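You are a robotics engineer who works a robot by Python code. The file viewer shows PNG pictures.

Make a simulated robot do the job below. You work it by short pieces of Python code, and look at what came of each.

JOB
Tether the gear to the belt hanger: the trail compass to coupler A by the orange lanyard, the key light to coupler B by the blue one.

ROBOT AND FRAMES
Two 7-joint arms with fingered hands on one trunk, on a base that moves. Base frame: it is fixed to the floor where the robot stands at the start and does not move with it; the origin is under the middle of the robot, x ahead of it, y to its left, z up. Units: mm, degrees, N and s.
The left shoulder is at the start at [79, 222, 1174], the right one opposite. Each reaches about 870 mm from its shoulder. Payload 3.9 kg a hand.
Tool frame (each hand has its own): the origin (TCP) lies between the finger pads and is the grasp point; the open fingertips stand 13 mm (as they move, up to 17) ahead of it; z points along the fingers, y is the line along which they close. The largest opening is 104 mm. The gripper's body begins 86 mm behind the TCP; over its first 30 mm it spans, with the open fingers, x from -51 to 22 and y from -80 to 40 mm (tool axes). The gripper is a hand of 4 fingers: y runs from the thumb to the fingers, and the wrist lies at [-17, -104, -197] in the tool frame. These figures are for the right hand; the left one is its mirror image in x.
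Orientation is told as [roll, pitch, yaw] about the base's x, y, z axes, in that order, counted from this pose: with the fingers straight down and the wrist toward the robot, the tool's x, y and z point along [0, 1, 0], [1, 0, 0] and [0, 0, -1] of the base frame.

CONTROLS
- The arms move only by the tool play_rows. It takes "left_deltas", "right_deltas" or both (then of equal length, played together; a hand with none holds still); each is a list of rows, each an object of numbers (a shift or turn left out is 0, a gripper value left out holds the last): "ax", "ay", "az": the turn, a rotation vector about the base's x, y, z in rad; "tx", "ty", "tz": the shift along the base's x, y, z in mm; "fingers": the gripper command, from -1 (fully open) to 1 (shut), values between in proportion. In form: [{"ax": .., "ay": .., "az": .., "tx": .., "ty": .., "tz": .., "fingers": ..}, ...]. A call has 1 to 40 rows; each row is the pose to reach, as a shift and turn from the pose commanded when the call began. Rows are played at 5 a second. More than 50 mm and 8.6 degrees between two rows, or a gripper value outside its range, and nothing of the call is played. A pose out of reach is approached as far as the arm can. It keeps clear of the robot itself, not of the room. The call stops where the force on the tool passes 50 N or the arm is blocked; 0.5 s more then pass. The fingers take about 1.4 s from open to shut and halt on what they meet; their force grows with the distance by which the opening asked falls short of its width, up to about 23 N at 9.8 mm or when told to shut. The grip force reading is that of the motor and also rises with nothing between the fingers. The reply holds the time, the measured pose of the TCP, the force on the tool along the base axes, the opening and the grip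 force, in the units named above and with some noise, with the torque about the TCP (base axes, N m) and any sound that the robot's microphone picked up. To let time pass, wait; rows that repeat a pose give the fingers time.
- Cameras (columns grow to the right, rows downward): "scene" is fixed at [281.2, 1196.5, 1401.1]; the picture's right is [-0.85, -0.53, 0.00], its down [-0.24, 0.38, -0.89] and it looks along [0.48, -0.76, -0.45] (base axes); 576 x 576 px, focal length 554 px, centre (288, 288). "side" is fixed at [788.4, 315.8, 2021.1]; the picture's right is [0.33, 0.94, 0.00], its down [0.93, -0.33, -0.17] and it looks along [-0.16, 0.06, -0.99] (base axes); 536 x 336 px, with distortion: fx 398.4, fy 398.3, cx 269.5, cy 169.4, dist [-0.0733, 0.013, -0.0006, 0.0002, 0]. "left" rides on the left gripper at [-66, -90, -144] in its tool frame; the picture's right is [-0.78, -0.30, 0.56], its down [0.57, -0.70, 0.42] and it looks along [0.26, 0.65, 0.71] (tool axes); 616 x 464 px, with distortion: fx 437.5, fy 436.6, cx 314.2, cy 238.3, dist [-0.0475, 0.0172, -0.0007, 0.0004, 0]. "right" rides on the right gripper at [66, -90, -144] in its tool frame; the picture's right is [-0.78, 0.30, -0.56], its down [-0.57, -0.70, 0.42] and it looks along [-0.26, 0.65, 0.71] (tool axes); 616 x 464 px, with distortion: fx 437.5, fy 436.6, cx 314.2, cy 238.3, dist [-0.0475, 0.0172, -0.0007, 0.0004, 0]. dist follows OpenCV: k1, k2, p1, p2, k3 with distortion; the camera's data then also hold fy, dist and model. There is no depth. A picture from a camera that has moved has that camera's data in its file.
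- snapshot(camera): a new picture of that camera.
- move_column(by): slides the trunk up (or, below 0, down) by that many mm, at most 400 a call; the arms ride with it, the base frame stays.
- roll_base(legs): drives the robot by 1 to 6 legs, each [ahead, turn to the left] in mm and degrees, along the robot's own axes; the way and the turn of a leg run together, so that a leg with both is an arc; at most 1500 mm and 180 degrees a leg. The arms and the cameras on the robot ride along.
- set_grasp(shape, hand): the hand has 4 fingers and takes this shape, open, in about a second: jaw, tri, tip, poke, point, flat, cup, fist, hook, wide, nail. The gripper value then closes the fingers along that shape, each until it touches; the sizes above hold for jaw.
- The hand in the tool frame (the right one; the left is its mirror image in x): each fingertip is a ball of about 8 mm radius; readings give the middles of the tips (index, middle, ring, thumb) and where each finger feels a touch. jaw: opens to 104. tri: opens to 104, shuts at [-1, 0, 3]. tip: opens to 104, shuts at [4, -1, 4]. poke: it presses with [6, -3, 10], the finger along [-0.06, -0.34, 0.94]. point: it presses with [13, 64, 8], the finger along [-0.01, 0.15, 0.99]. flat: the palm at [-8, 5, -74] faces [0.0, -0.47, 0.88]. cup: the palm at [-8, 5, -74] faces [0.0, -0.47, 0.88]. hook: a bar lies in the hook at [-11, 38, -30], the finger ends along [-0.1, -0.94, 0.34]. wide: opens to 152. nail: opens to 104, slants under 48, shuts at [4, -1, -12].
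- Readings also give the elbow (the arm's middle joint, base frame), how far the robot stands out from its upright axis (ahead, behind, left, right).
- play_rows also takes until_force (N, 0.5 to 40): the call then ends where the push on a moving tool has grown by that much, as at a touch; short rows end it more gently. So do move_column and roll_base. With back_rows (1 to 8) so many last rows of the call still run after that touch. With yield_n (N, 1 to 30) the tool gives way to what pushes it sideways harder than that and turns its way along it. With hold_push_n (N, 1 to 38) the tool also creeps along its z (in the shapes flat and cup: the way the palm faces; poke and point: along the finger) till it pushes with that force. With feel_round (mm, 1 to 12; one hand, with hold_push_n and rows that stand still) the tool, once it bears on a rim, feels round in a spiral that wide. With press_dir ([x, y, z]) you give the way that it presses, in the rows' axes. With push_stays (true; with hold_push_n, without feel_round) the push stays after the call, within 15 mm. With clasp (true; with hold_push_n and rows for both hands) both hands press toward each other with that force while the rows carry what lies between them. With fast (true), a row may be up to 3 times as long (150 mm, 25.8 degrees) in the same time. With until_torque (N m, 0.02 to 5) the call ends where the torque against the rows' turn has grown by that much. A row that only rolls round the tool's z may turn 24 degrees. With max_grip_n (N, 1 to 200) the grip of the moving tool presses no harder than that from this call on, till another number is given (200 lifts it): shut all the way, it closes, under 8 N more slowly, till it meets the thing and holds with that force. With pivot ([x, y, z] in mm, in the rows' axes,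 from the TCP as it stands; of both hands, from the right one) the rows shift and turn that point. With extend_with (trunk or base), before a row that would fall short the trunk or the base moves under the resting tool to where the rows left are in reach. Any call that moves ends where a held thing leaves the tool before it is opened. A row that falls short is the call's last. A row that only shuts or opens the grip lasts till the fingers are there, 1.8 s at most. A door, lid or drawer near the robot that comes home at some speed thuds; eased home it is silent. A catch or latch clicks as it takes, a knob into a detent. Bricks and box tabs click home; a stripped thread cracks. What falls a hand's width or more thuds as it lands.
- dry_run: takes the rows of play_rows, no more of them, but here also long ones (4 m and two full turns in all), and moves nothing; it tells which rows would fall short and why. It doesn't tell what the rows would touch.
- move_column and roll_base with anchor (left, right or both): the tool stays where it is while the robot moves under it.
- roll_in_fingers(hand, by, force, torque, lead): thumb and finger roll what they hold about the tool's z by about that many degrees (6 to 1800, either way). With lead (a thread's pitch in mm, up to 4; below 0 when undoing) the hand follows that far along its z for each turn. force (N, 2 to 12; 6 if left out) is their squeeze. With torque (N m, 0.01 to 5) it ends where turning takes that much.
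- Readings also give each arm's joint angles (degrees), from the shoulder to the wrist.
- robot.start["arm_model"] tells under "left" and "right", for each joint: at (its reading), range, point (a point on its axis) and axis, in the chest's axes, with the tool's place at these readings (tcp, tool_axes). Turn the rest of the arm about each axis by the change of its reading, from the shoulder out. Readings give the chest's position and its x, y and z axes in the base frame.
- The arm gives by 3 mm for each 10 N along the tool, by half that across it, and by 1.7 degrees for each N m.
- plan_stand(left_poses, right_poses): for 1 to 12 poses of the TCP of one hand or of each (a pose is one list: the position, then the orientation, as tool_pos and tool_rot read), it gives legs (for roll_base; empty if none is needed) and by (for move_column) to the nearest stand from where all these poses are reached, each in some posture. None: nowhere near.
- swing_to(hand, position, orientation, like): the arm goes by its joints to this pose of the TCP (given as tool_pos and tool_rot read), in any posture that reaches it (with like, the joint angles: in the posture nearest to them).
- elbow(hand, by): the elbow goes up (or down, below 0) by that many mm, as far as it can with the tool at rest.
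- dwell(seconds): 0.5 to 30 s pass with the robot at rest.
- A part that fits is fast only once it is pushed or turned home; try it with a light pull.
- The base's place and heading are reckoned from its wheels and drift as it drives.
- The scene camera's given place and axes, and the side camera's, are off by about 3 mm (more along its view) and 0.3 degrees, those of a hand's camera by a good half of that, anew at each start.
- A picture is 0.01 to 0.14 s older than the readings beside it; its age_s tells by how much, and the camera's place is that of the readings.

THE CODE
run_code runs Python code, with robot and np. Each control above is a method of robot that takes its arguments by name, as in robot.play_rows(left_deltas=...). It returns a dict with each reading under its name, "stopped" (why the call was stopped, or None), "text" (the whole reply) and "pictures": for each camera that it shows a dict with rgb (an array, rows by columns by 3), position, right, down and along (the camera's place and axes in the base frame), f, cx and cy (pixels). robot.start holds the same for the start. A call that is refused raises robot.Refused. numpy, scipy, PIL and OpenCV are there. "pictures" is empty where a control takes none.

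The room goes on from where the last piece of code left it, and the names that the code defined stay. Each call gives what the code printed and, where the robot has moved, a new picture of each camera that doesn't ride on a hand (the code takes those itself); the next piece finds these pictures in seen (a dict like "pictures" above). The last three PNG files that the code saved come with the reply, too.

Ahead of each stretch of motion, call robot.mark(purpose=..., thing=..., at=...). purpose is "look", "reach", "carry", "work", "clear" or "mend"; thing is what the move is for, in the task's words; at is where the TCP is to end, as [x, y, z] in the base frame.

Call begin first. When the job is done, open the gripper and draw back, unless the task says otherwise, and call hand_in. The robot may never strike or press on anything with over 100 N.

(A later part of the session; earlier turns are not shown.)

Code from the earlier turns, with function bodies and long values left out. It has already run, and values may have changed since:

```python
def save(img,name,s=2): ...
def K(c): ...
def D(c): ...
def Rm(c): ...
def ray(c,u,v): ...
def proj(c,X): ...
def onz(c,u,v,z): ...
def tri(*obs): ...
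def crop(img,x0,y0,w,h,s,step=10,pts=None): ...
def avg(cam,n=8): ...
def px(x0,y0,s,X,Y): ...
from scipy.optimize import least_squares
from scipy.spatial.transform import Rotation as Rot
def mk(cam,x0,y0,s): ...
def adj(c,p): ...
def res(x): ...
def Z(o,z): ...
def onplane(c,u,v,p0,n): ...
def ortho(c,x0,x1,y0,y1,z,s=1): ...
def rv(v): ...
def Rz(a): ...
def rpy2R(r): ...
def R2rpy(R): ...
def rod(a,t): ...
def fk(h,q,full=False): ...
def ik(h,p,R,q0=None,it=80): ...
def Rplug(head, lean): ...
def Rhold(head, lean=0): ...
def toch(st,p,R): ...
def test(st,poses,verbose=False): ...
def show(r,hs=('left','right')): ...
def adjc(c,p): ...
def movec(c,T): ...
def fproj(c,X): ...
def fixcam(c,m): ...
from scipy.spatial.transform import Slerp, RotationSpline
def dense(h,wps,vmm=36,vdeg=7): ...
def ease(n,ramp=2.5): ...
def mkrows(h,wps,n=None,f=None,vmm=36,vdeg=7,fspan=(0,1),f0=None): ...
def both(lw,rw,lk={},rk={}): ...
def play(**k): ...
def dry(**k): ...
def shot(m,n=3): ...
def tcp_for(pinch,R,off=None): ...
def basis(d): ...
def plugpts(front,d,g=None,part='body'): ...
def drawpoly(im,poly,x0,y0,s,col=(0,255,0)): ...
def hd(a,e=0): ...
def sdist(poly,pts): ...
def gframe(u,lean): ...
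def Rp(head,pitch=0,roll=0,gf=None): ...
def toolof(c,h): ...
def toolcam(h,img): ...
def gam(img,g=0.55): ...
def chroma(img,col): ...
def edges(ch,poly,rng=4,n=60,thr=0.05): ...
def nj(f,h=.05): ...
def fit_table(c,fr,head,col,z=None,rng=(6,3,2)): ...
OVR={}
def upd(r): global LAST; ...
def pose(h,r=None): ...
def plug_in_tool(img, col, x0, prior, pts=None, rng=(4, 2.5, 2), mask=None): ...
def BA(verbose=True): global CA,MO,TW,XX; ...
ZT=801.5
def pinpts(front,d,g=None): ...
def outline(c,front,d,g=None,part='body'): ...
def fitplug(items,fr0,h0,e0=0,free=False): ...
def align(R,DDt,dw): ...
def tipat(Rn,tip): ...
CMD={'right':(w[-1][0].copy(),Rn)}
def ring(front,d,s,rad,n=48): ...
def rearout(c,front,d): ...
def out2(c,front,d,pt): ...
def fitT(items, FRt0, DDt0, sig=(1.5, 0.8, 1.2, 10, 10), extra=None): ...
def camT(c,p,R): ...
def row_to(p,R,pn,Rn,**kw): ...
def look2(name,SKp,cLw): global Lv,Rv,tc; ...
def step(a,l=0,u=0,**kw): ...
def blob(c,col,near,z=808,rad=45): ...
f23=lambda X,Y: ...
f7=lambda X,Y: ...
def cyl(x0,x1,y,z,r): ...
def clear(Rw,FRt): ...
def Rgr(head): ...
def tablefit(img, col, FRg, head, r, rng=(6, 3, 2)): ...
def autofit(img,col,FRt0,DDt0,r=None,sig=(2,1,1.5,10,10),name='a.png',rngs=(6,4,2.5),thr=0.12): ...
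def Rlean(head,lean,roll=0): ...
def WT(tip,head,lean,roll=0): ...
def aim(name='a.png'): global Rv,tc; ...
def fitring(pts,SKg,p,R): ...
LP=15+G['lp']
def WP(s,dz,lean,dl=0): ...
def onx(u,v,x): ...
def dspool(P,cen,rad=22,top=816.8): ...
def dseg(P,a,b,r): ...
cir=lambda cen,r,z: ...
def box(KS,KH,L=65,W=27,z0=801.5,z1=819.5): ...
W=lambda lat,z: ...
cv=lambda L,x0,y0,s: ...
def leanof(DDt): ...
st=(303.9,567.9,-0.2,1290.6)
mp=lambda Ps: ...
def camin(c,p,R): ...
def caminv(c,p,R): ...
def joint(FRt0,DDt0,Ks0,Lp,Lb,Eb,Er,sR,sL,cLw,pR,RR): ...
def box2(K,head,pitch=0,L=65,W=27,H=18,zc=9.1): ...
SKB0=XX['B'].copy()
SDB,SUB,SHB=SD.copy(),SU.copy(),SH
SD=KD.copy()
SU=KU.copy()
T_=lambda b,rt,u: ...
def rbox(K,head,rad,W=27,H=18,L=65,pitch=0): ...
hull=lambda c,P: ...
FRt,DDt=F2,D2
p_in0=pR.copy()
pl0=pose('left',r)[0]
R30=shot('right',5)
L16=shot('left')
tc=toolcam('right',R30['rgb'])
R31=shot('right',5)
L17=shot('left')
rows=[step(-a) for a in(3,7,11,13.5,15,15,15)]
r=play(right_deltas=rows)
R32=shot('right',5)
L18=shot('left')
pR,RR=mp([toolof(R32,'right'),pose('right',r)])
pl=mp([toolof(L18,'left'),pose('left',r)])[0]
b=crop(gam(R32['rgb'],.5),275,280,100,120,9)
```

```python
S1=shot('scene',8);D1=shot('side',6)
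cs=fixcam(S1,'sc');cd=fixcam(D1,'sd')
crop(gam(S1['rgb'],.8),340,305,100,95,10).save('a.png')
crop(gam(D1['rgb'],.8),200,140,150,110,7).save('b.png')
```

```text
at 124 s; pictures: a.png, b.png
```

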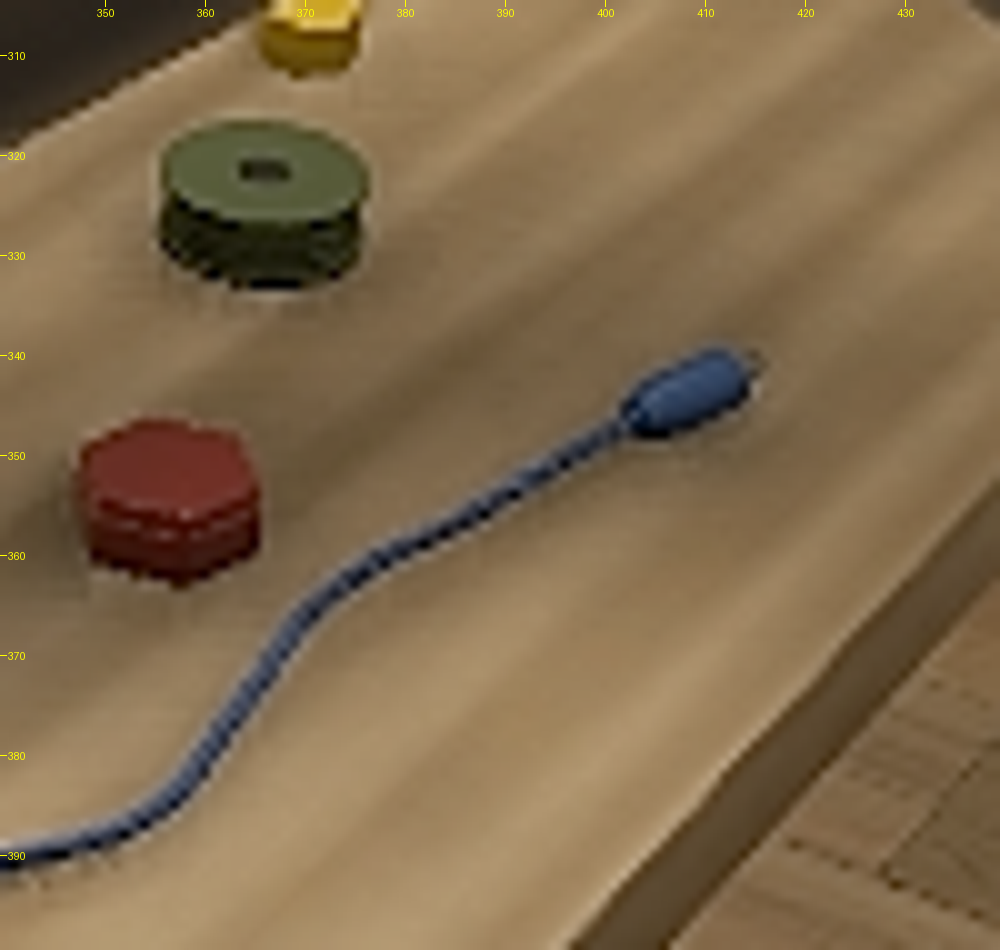

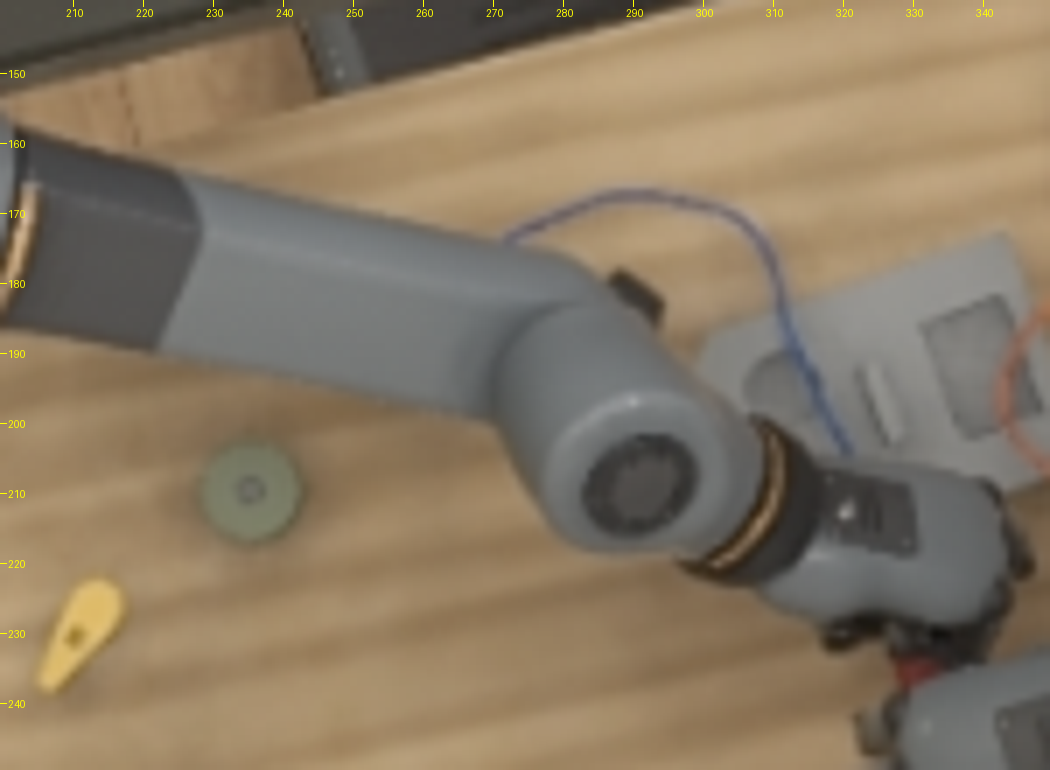

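```python
spS=onz(cs,365.8,321.5,816.8);hxS=onz(cs,356.3,351.3,820);print('spool',spS,'hex',hxS)
Pb=cv([(617,412),(640,385),(680,361),(715,347),(740,357),(753,385),(742,404),(700,424),(660,440),(632,436)],340,305,10)
def f(x): return sdist(outline(cs,np.r_[x[:2],ZT+6.4],hd(x[2])),Pb)
S=least_squares(f,[572,275,-95],jac=nj(f));print(S.x,S.fun.round(1))
print('cord',[onz(cs,*q,803.8).round() for q in cv([(550,463),(480,510),(380,562),(290,632),(220,740),(150,822),(20,860)],340,305,10)])
B2=np.r_[S.x[:2]+(np.array([683.7,260])-spS[:2]),807.0];H2=S.x[2];print(B2,H2)
Rg2=Rgr(H2);pre=(tcp_for(np.r_[(B2-16*hd(H2))[:2],846],Rg2),Rg2);gr=(tcp_for(np.r_[(B2-16*hd(H2))[:2],809],Rg2),Rg2)
test(st,[('pre','right',*pre),('gr','right',*gr),('park','left',np.array([790,890,1000.]),Rhold(20,0))],True);print(R2rpy(Rg2),pre[0])
```

```text
spool [684.4 260.2 816.8] hex [648.9 378.1 820. ]
[ 576.5  271.3 -112.9] [-0.4  0.4 -0.1 -0.  -0.2 -0.3  0.2  0.1 -0.1 -0.2]
cord [array([597., 314., 804.]), array([602., 336., 804.]), array([611., 363., 804.]), array([615., 393., 804.]), array([611., 431., 804.]), array([611., 460., 804.]), array([626., 482., 804.])]
[575.7 271.1 807. ] -112.85818505911432
pre [-37.  13. -33. 116. -61. -85.  60.] 28.3 elbow [ 208.  312. 1049.]
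gr [-35.  14. -33. 109. -60. -83.  65.] 31.3 elbow [ 218.  304. 1045.]
park [  6.  71.  -7. 112.  99. -70. -49.] 32.1 elbow [ 424. 1062. 1198.]
[-32.5  -7.2 -35.3] [577.9 275.9 838.3]
at 124 s; pictures: none, as the robot has not moved
```

```python
pc=pR-1.2*SD;OVR['right']=(pc,RR)
sl=Slerp([0,1],Rot.from_matrix([RR,Rg2]))
wr=[(pc-5*SD+[0,0,15],RR),(pc-35*SD-18*SU+[0,0,44],sl(.05).as_matrix()),(np.array([715,410,905.]),sl(.40).as_matrix()),(np.array([615,310,885.]),sl(.85).as_matrix()),pre]
rr=mkrows('right',wr,vmm=32,vdeg=6.8,f=.6)
rr=[dict(**step(1.5),fingers=.8),dict(**step(2.5),fingers=.6),dict(**step(2.5),fingers=.6)]+rr
n=len(rr)
dz=[-2,-7,-14,-21,-27,-32,-35,-36.8,-37.6]
ll=[dict(tz=0)]*8+[dict(tz=z) for z in dz];ll+=[ll[-1]]*(n-len(ll))
print(n,len(ll));print(robot.dry_run(left_deltas=ll,right_deltas=rr)['text'][:500])
```

```text
23 23
every row is in reach
left fingertips at the last pose, as now bent (base frame): [[874.0, 484.0, 813.0], [894.0, 483.0, 816.0], [914.0, 487.0, 822.0], [885.0, 523.0, 815.0]]
right fingertips at the last pose, as now bent (base frame): [[591.0, 283.0, 846.0], [583.0, 298.0, 893.0], [573.0, 291.0, 909.0], [569.0, 290.0, 848.0]]
at 124 s; pictures: scene, side
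```

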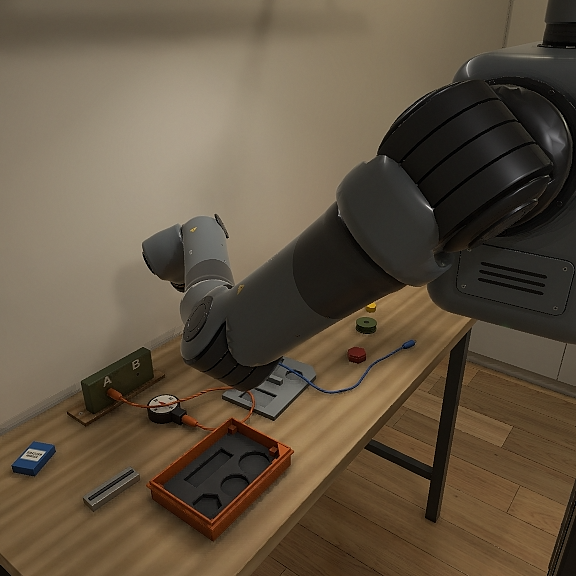

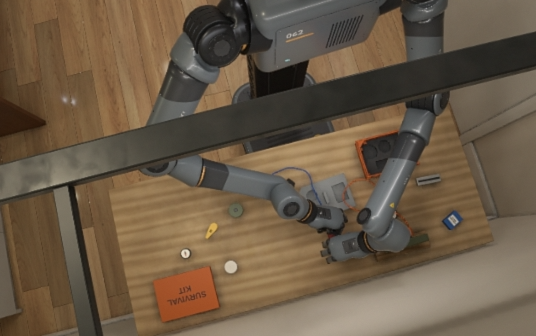

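```python
rr=[dict(fingers=.6),dict(fingers=.6)]+rr[3:];ll=ll[1:]
robot.mark(purpose='reach',thing='free plug of the blue lanyard',at=[float(v) for v in pre[0]])
r=play(left_deltas=ll,right_deltas=rr);CMD['right']=pre
R33=shot('right',4);L19=shot('left',4)
save(np.hstack([L19['rgb'],R33['rgb']]),'c.png',1.5)
print(toolof(R33,'right')[0],pre[0],toolof(L19,'left')[0])
```

```text
t 130.2 stopped None base [303.9, 567.9, -0.2] chest [307.8, 569.2, 1290.3]
left [883.4, 503.9, 819.0] [6.9, -0.1, -94.4] F [0.0, 0.3, -0.3] M [-0.01, 0.04, -0.01] gap 21.2 g 15.1 
   tips [[-8.2, 19.6, 4.4], [10.7, 20.1, 4.7], [30.1, 13.3, 1.2], [1.2, -19.2, 3.4]] q [41.5, 10.1, -45.8, 64.0, 64.1, -59.1, -60.1]
right [578.1, 276.7, 840.2] [-32.3, -7.4, -35.4] F [-0.1, -0.5, 1.0] M [-0.04, 0.0, 0.04] gap 21.4 g 0.0 
   tips [[9.0, 17.1, -12.6], [-11.1, -3.7, -46.3], [-30.2, -7.0, -53.7], [-0.3, -18.7, -13.5]] q [-21.7, 38.9, -50.2, 120.5, -39.6, -104.3, 78.0]
  >> left_touch: [[-7.9, 13.4, 4.3], [10.9, 14.6, 4.6], [23.8, 12.8, 1.0], [0.6, -14.6, 3.4]] | left joints allow a turn about the tool's z of: [30.0, -70.0] | right joints allow a turn about the tool's z of: [60.0, -330.0]
[578.7 276.9 839.3] [577.9 275.9 838.3] [882.4 503.7 819.5]
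at 130 s; pictures: scene, side, c.png
```

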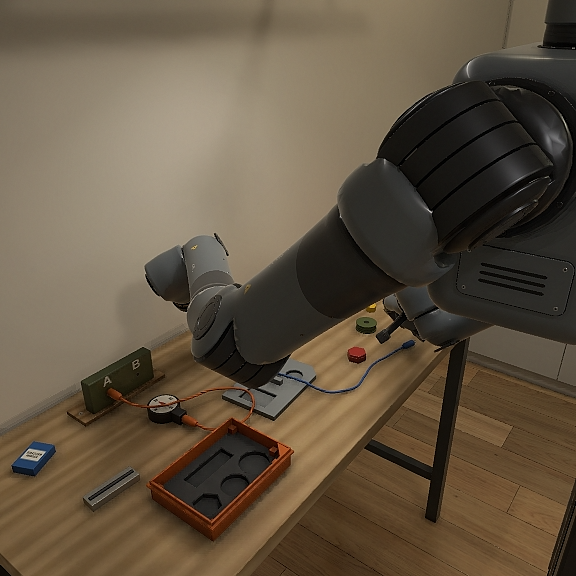

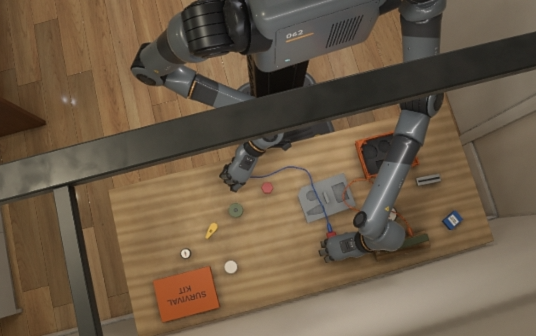

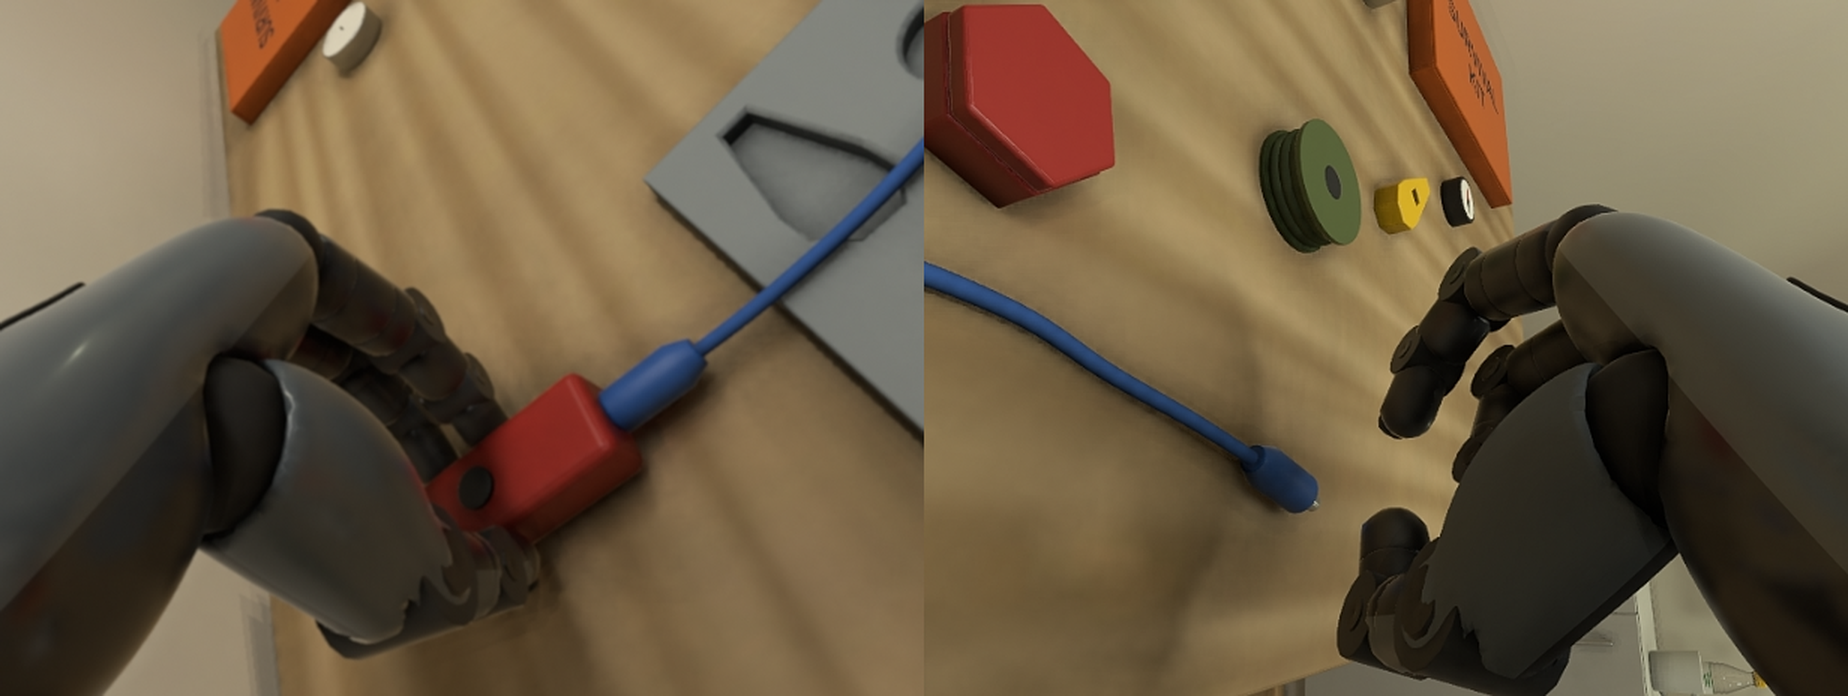

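```python
pR,RR=mp([toolof(R33,'right'),pose('right',r),CMD['right']]);tc=toolcam('right',R33['rgb']);c=camin(tc,pR,RR)
for z in(807.9,806.5,805.6):
    fr,h_,E,e=fit_table(c,B2,H2,'b',z=z,rng=(10,6,3,2)); print(fr,h_,e,len(E))
fr,h_,E,e=fit_table(c,B2,H2,'b',z=806.5,rng=(10,6,3,2))
print('spool',onz(c,(1333-924)/1.5,180/1.5,816.8),onz(c,(1333-924)/1.5,180/1.5,815.4))
im=crop(gam(R33['rgb']),185,270,100,90,10,pts=E);drawpoly(im,outline(c,fr,hd(h_)),185,270,10,(0,255,255));drawpoly(im,outline(c,fr,hd(h_),part='pin'),185,270,10,(0,255,255)).save('a.png')
```

```text
[580.2 272.2 807.9] -109.24945891533379 0.3264967135741268 44
[580.  270.2 806.5] -110.20453742481071 0.5384124661401776 54
[579.7 269.1 805.6] -111.60852271077371 0.4554335178774195 56
spool [685.8 259.9 816.8] [687.4 257.2 815.4]
at 130 s; pictures: a.png
```

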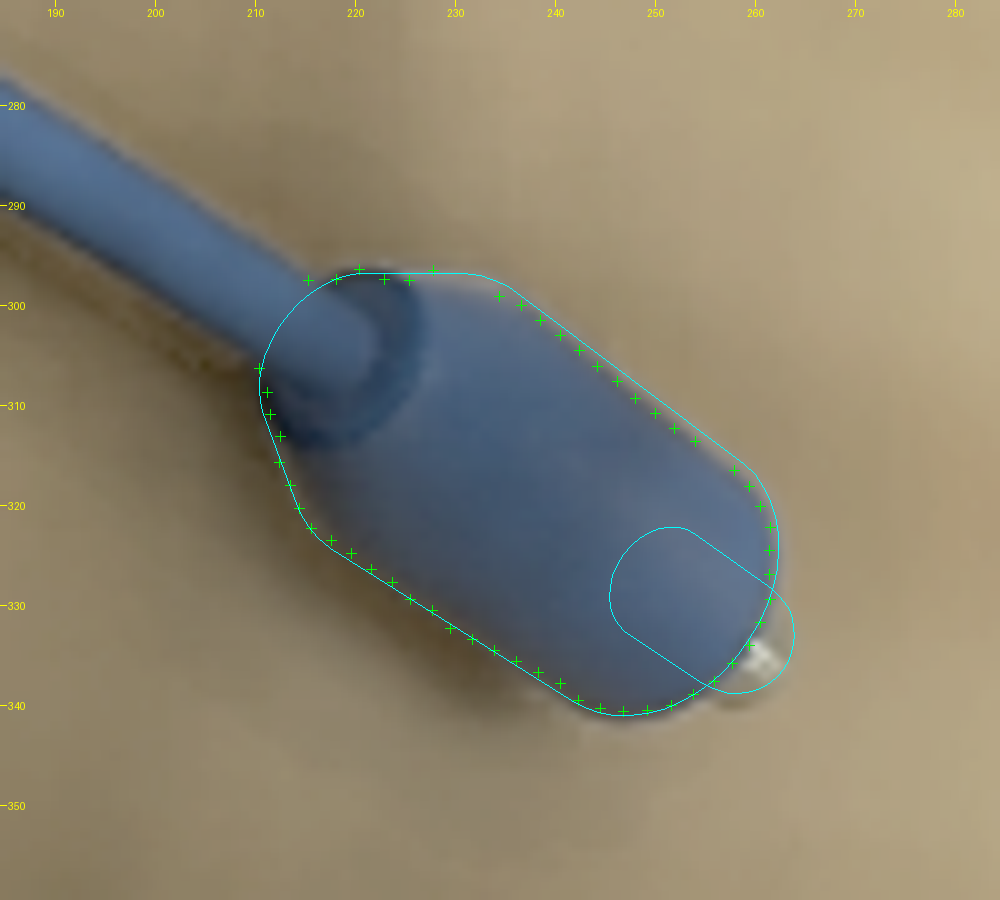

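```python
B2=fr.copy();H2=-111.0;Rg2=Rgr(H2);U2=np.cross([0,0,1],hd(H2))
W2=lambda z,al=15.5,lat=0:(tcp_for(np.r_[(B2-al*hd(H2)+lat*U2)[:2],z],Rg2),Rg2)
pl,Rl=mp([toolof(L19,'left'),pose('left',r)]);OVR['left']=(pl,Rl);OVR['right']=(pR,RR)
park=(np.array([790,890,1000.]),Rhold(20,0));sl=Slerp([0,1],Rot.from_matrix([Rl,park[1]]))
wl=[(pl+[0,0,40],Rl),(np.array([868,560,935.]),sl(.15).as_matrix()),(np.array([825,735,985.]),sl(.6).as_matrix()),park]
ll=[dict(tz=-.7,fingers=.4),dict(tz=-.7,fingers=.1),dict(tz=-.7,fingers=.1)]+mkrows('left',wl,f=.1)
r2=mkrows('right',[W2(828),W2(814.5)],n=8);rr=[dict(tz=0)]*(len(ll)-8)+r2
print(len(ll),robot.dry_run(left_deltas=ll,right_deltas=rr)['text'][:300])
robot.mark(purpose='reach',thing='free plug of the blue lanyard',at=[float(v) for v in W2(809.5)[0]])
r=play(left_deltas=ll,right_deltas=rr);CMD['right']=W2(814.5);CMD['left']=park
R34=shot('right',4);L20=shot('left',4)
save(np.hstack([L20['rgb'],R34['rgb']]),'c.png',1.5)
pR,RR=mp([toolof(R34,'right'),pose('right',r),CMD['right']]);tc=toolcam('right',R34['rgb']);c=camin(tc,pR,RR)
print(toolof(R34,'right')[0],CMD['right'][0])
tips=np.array(r['right_fingertips'])
for z in(807.9,805.6,806.5):
    fr,h_,E,e=fit_table(c,B2,H2,'b',z=z,rng=(6,3,2)); print(fr,h_,e,len(E),[np.round([(pR+RR@t-fr)@hd(h_),(pR+RR@t-fr)@U2,(pR+RR@t-fr)[2]],1) for t in tips[[0,3]]])
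im=crop(gam(R34['rgb'],.55),255,250,120,140,7,pts=E);drawpoly(im,outline(c,fr,hd(h_)),255,250,7,(0,255,255)).save('a.png')
```

```text
18 every row is in reach
left fingertips at the last pose, as now bent (base frame): [[790.0, 868.0, 995.0], [808.0, 874.0, 995.0], [825.0, 887.0, 998.0], [785.0, 908.0, 996.0]]
right fingertips at the last pose, as now bent (base frame): [[603.0, 277.0, 814.0], [582.0, 292.0, 851.0], [571.0, 285.0, 86
t 135.5 stopped None base [303.9, 567.9, -0.2] chest [308.1, 569.3, 1290.3]
left [791.6, 888.8, 999.5] [0.2, -0.1, -70.3] F [-0.4, 0.6, -0.5] M [0.0, -0.01, -0.01] gap 45.1 g 0.2 
   tips [[-10.7, 30.8, 3.7], [11.8, 31.2, 4.3], [32.2, 30.9, 0.8], [-0.5, -31.6, 3.6]] q [4.3, 54.9, 2.7, 112.7, 87.1, -84.0, -47.8]
right [582.0, 274.9, 807.5] [-32.1, -7.2, -33.6] F [-0.4, 0.5, 0.2] M [-0.02, 0.0, 0.01] gap 21.4 g 0.1 
   tips [[9.0, 17.1, -12.6], [-11.1, -3.7, -46.3], [-30.2, -7.0, -53.7], [-0.3, -18.7, -13.5]] q [-20.9, 38.3, -50.9, 114.5, -39.5, -99.6, 80.5]
  >> left joints allow a turn about the tool's z of: [150.0, -130.0] | right joints allow a turn about the tool's z of: [70.0, -320.0]
[581.8 274.4 807.8] [581.9 274.6 806.8]
[579.1 273.7 807.9] -111.37383757149674 0.6305231161247777 46 [array([-12.5,  21.2,   7.4]), array([-13. , -15.7,   8.6])]
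[579.4 268.8 805.6] -111.8307481805455 0.1842510282296285 46 [array([-17.1,  19.2,   9.7]), array([-17.3, -17.7,  10.9])]
[579.3 270.8 806.5] -111.80732079704929 0.26853842090362884 47 [array([-15.3,  20.1,   8.8]), array([-15.4, -16.9,  10. ])]
at 135 s; pictures: scene, side, c.png, a.png
```

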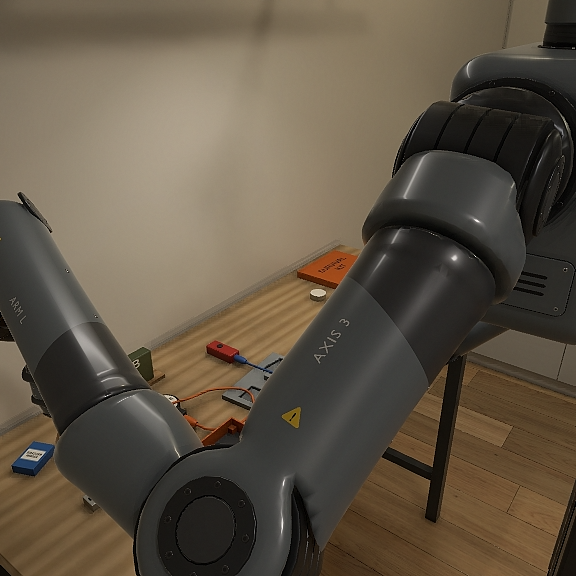

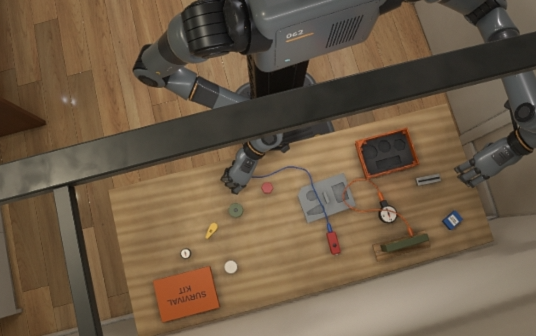

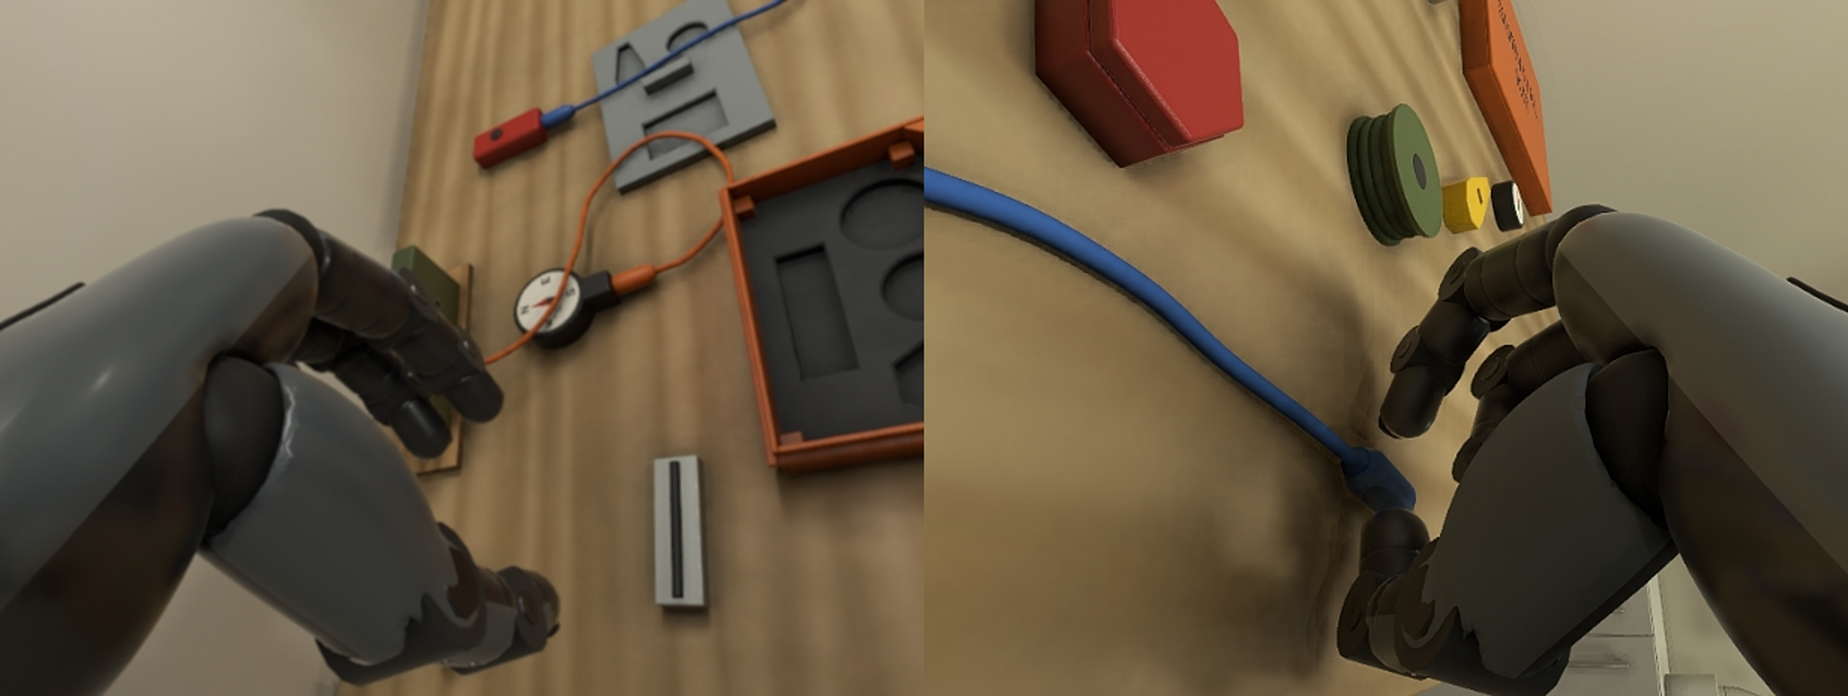

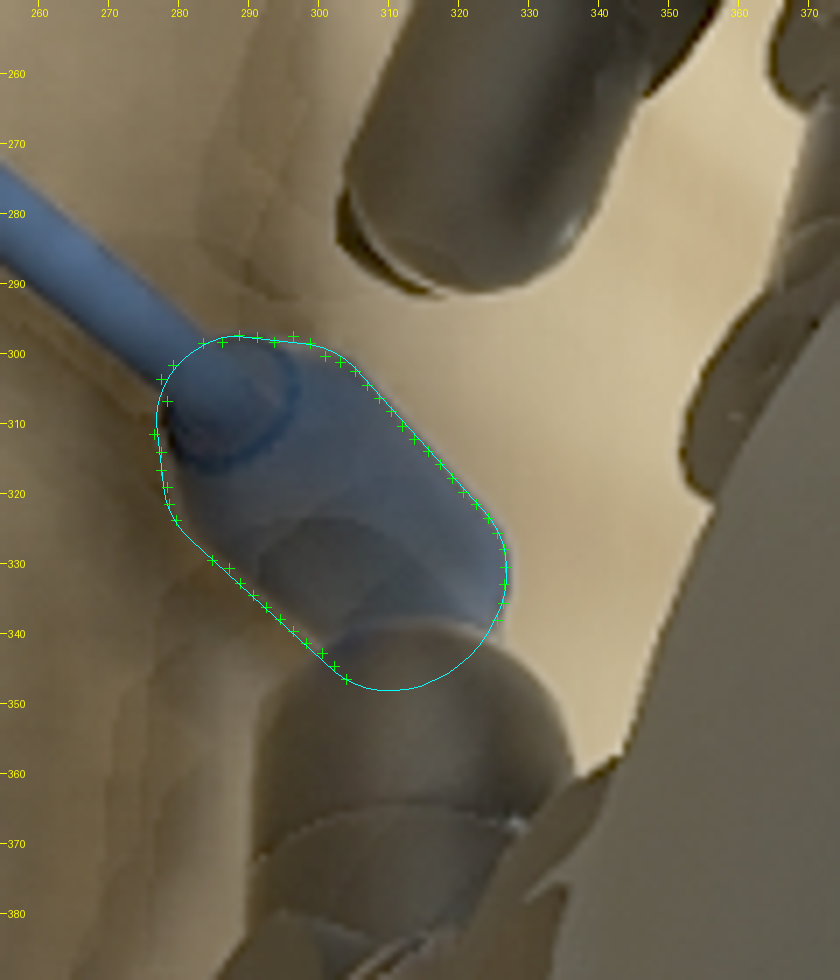

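```python
B2=np.array([579.5,269.5,805.9]);H2=-111.5
off=0.4*hd(H2)-0.9*U2
rows=[dict(tx=float(off[0]),ty=float(off[1]),tz=z) for z in(-2,-3.8,-5.2,-6.5,-7.8,-9)]
robot.mark(purpose='reach',thing='free plug of the blue lanyard',at=[float(v) for v in pR+[0,0,-7]])
r=play(right_deltas=rows,until_force=2.5)
R35=shot('right',4)
fr,h_=tablefit(R35['rgb'],'b',B2,H2,r)
```

```text
t 137.1 stopped stopped in row 6 (right hand): the force on the tool changed by as much as was asked; the commanded pose now lies on the row's line, as far along as the tool got base [303.9, 567.9, -0.2] chest [307.8, 569.3, 1290.3]
right [580.8, 273.8, 801.9] [-32.2, -7.3, -33.6] F [-0.4, -0.4, -0.6] M [0.02, -0.03, 0.01] gap 21.5 g 0.0 
   tips [[9.0, 17.1, -12.6], [-11.1, -3.7, -46.3], [-30.2, -7.0, -53.7], [1.3, -20.1, -12.9]] q [-20.9, 38.0, -51.1, 113.4, -39.6, -98.9, 81.1]
  >> right_touch: [[12.8, 11.3, -4.3], -, -, -] | right joints allow a turn about the tool's z of: [70.0, -320.0] | stopped in row 6 (right hand): the force on the tool changed by as much as was asked; the commanded pose now lies on the row's line, as far along as the tool got
table 800.8 [578.7 270.6 807.2] -111.7 0.34 tips rel plug front (along,left,up) [array([-14.5,  19.5,   2.6]), array([-16. , -18.4,   2.2])]
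at 137 s; pictures: scene, side, a.png
```

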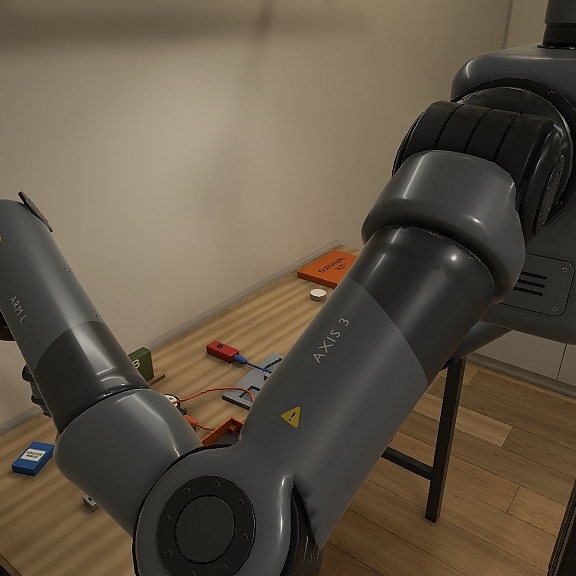

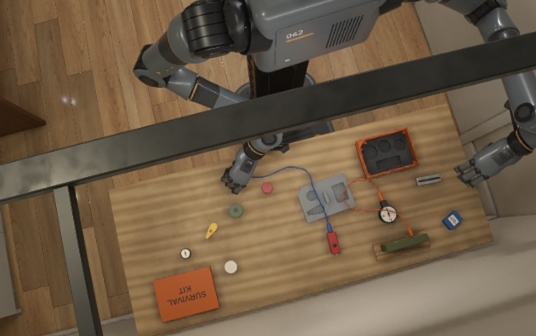

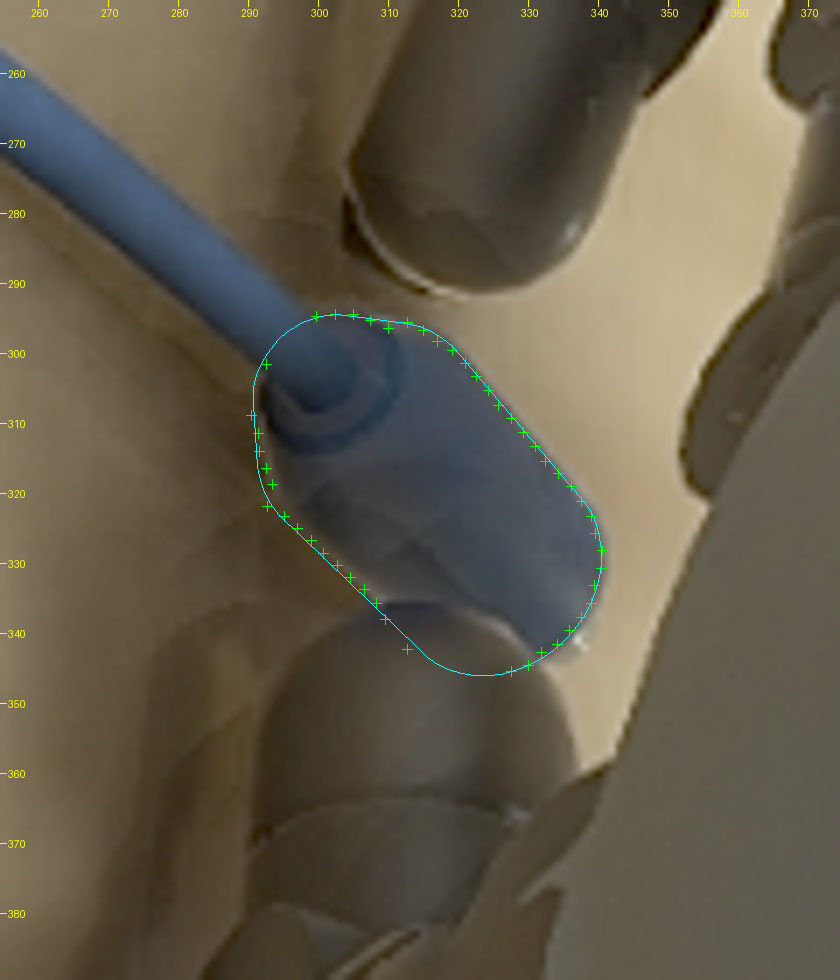

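```python
robot.mark(purpose='reach',thing='free plug of the blue lanyard',at=[float(v) for v in pose('right')[0]])
r=play(right_deltas=[dict(tz=0),dict(fingers=1),dict(fingers=1)],hold_push_n=4,press_dir=[0,0,-1],max_grip_n=10)
ok=r['right_finger_gap']>4.5 and r['right_grasp_force']>3
if ok:
    robot.mark(purpose='carry',thing='free plug of the blue lanyard to coupler B',at=[float(v) for v in pose('right')[0]+[0,0,27]])
    r=play(right_deltas=[dict(tz=z) for z in(3,8,15,22,27,28)],max_grip_n=14)
R36=shot('right',4)
save(R36['rgb'],'b.png',1.6)
crop(gam(R36['rgb'],.5),265,265,110,110,9).save('a.png')
```

```text
t 139.2 stopped None base [303.9, 567.9, -0.2] chest [307.9, 569.5, 1290.3]
right [581.2, 273.9, 801.8] [-32.1, -7.3, -33.7] F [0.5, 0.2, 4.2] M [0.03, -0.07, -0.02] gap 9.0 g 10.3 
   tips [[7.1, 8.8, -11.7], [-10.9, -2.6, -53.8], [-30.5, -5.2, -63.4], [0.1, -14.4, -14.0]] q [-20.9, 38.0, -51.0, 113.3, -39.7, -98.8, 81.2]
  >> left_mean force: [-0.14, 0.13, 0.13] | right_mean force: [0.89, -0.35, 3.18] | right_touch: [[7.9, 4.1, -6.4], -, -, [2.0, -8.1, -11.4]] | right joints allow a turn about the tool's z of: [70.0, -320.0]
t 140.9 stopped None base [303.9, 567.9, -0.2] chest [307.9, 569.3, 1290.3]
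right [579.6, 274.5, 828.0] [-32.1, -7.3, -33.7] F [-0.1, 0.3, 0.1] M [0.0, 0.0, -0.01] gap 6.3 g 6.4 
   tips [[7.5, 9.5, -10.4], [-10.9, -2.7, -57.8], [-30.8, -3.6, -65.0], [1.3, -13.7, -12.9]] q [-22.0, 39.1, -49.9, 118.6, -39.9, -101.3, 78.1]
  >> right_touch: [[5.1, 3.9, -8.4], -, -, [3.1, -8.2, -11.8]] | right joints allow a turn about the tool's z of: [70.0, -320.0]
at 141 s; pictures: scene, side, b.png, a.png
```

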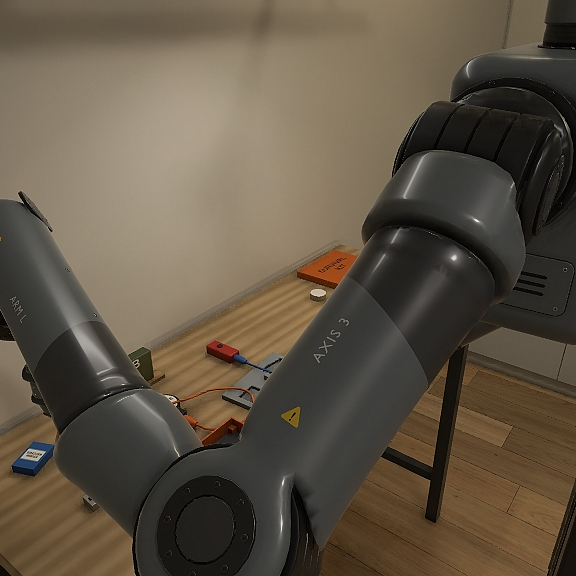

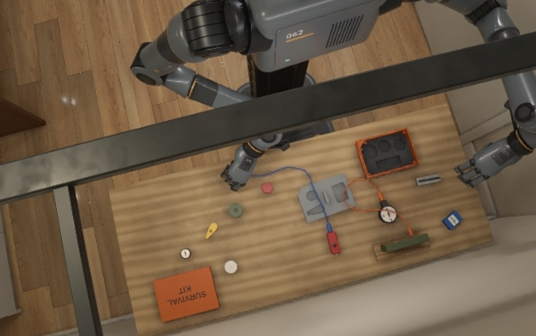

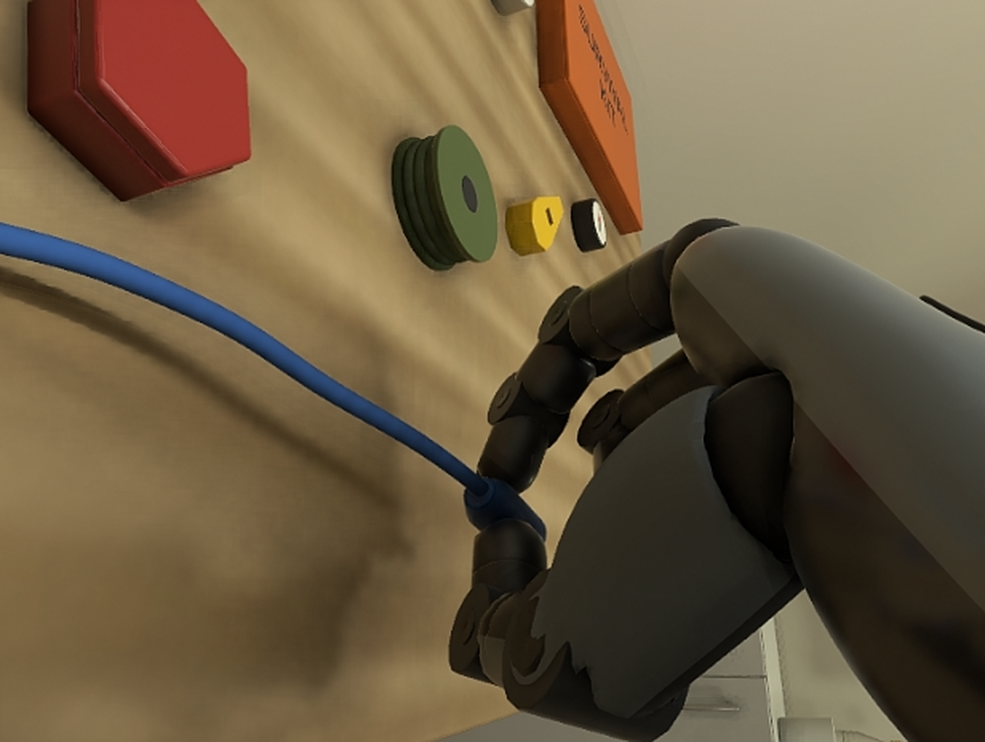

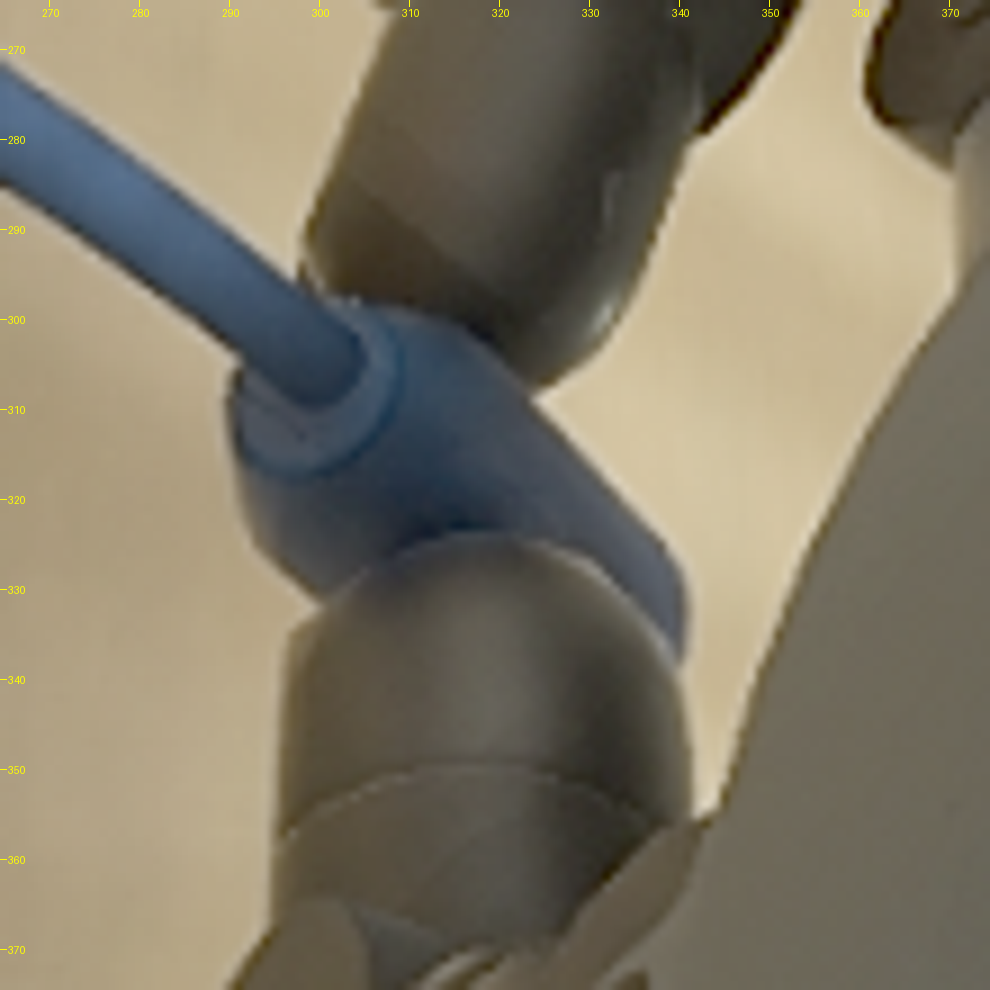

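```python
SD,SU,SH=SDB.copy(),SUB.copy(),SHB;SK=SKB0+[0,0,.3];print(SK,SH,LP)
pR,RR=mp([toolof(R36,'right'),pose('right',r)]);GF=RR.T@Rz(H2)
DDt=GF[:,0];FRt=np.array([4.6,-2.2,-10.0])+16*DDt
tc=toolcam('right',R36['rgb'])
Eb=cv([(535,402),(600,470),(660,535),(686,585),(688,630),(470,325),(420,308),(227,420),(236,480),(255,540),(290,577),(318,602)],265,265,9)
Er=cv([(345,298),(390,320),(404,370),(375,440),(305,480),(250,460),(228,405)],265,265,9)
FRt,DDt=fitT([(tc,'body',Eb),(tc,'rear',Er)],FRt,DDt,sig=(1.5,.8,1.2,10,10))
print(FRt,DDt,'lean',leanof(DDt))
for t in np.array(r['right_fingertips'])[[0,3]]: q=t-FRt;print('tip along',q@DDt,GF.T@(q-DDt*(q@DDt)))
im=crop(gam(R36['rgb'],.5),265,265,110,110,9,pts=np.r_[Eb,Er])
for pt in['body','pin','rear']: drawpoly(im,out2(tc,FRt,DDt,pt),265,265,9,(0,255,255))
im.save('a.png')
for ln in(31,36,40):
    s_=WT(SK-26*SD-30*SU+[0,0,6],SH,ln);print(ln,fproj(tc,[s_[1].T@(SK-s_[0])]),s_[1]@DDt,s_[0])
stg=WT(SK-26*SD-30*SU+[0,0,6],SH,36)
OVR['right']=(pR,RR);sl=Slerp([0,1],Rot.from_matrix([RR,stg[1]]))
wr=[(np.array([590,305,872.]),sl(.12).as_matrix()),(np.array([628,400,918.]),sl(.42).as_matrix()),(np.array([705,500,930.]),sl(.72).as_matrix()),(np.array([800,585,908.]),sl(.93).as_matrix()),(stg[0]+[-28,-18,22],stg[1]),stg]
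rr=mkrows('right',wr,vmm=28,vdeg=6);print(len(rr),robot.dry_run(right_deltas=rr)['text'][:400])
```

```text
[928.4 669.6 837. ] -4.5 24.785110137784663
change [-1.1 -0.5 -0.9 -0.4  1.2] abs yaw,pitch [-0.4  1.2] sd [1.2 0.6 0.6 1.3 0.9] maxres 0.8
[-7.3  0.3 -1.4] [-0.8  0.2  0.5] lean 32.465495048184216
tip along -15.050028334089477 [ 0.1 12.5  1.2]
tip along -16.025472139835788 [ -0.2 -11.5   3.7]
31 [[345.3 307.8]] [ 1.  -0.1  0. ] [885.3 644.7 837.9]
36 [[340.8 307.8]] [ 1.  -0.1  0.1] [885.8 644.7 836.6]
40 [[337.2 307.7]] [ 1.  -0.1  0.2] [886.2 644.7 835.6]
24 every row is in reach
right fingertips at the last pose, as now bent (base frame): [[876.0, 656.0, 842.0], [858.0, 640.0, 888.0], [868.0, 633.0, 905.0], [874.0, 632.0, 844.0]]
at 141 s; pictures: scene, side, a.png
```

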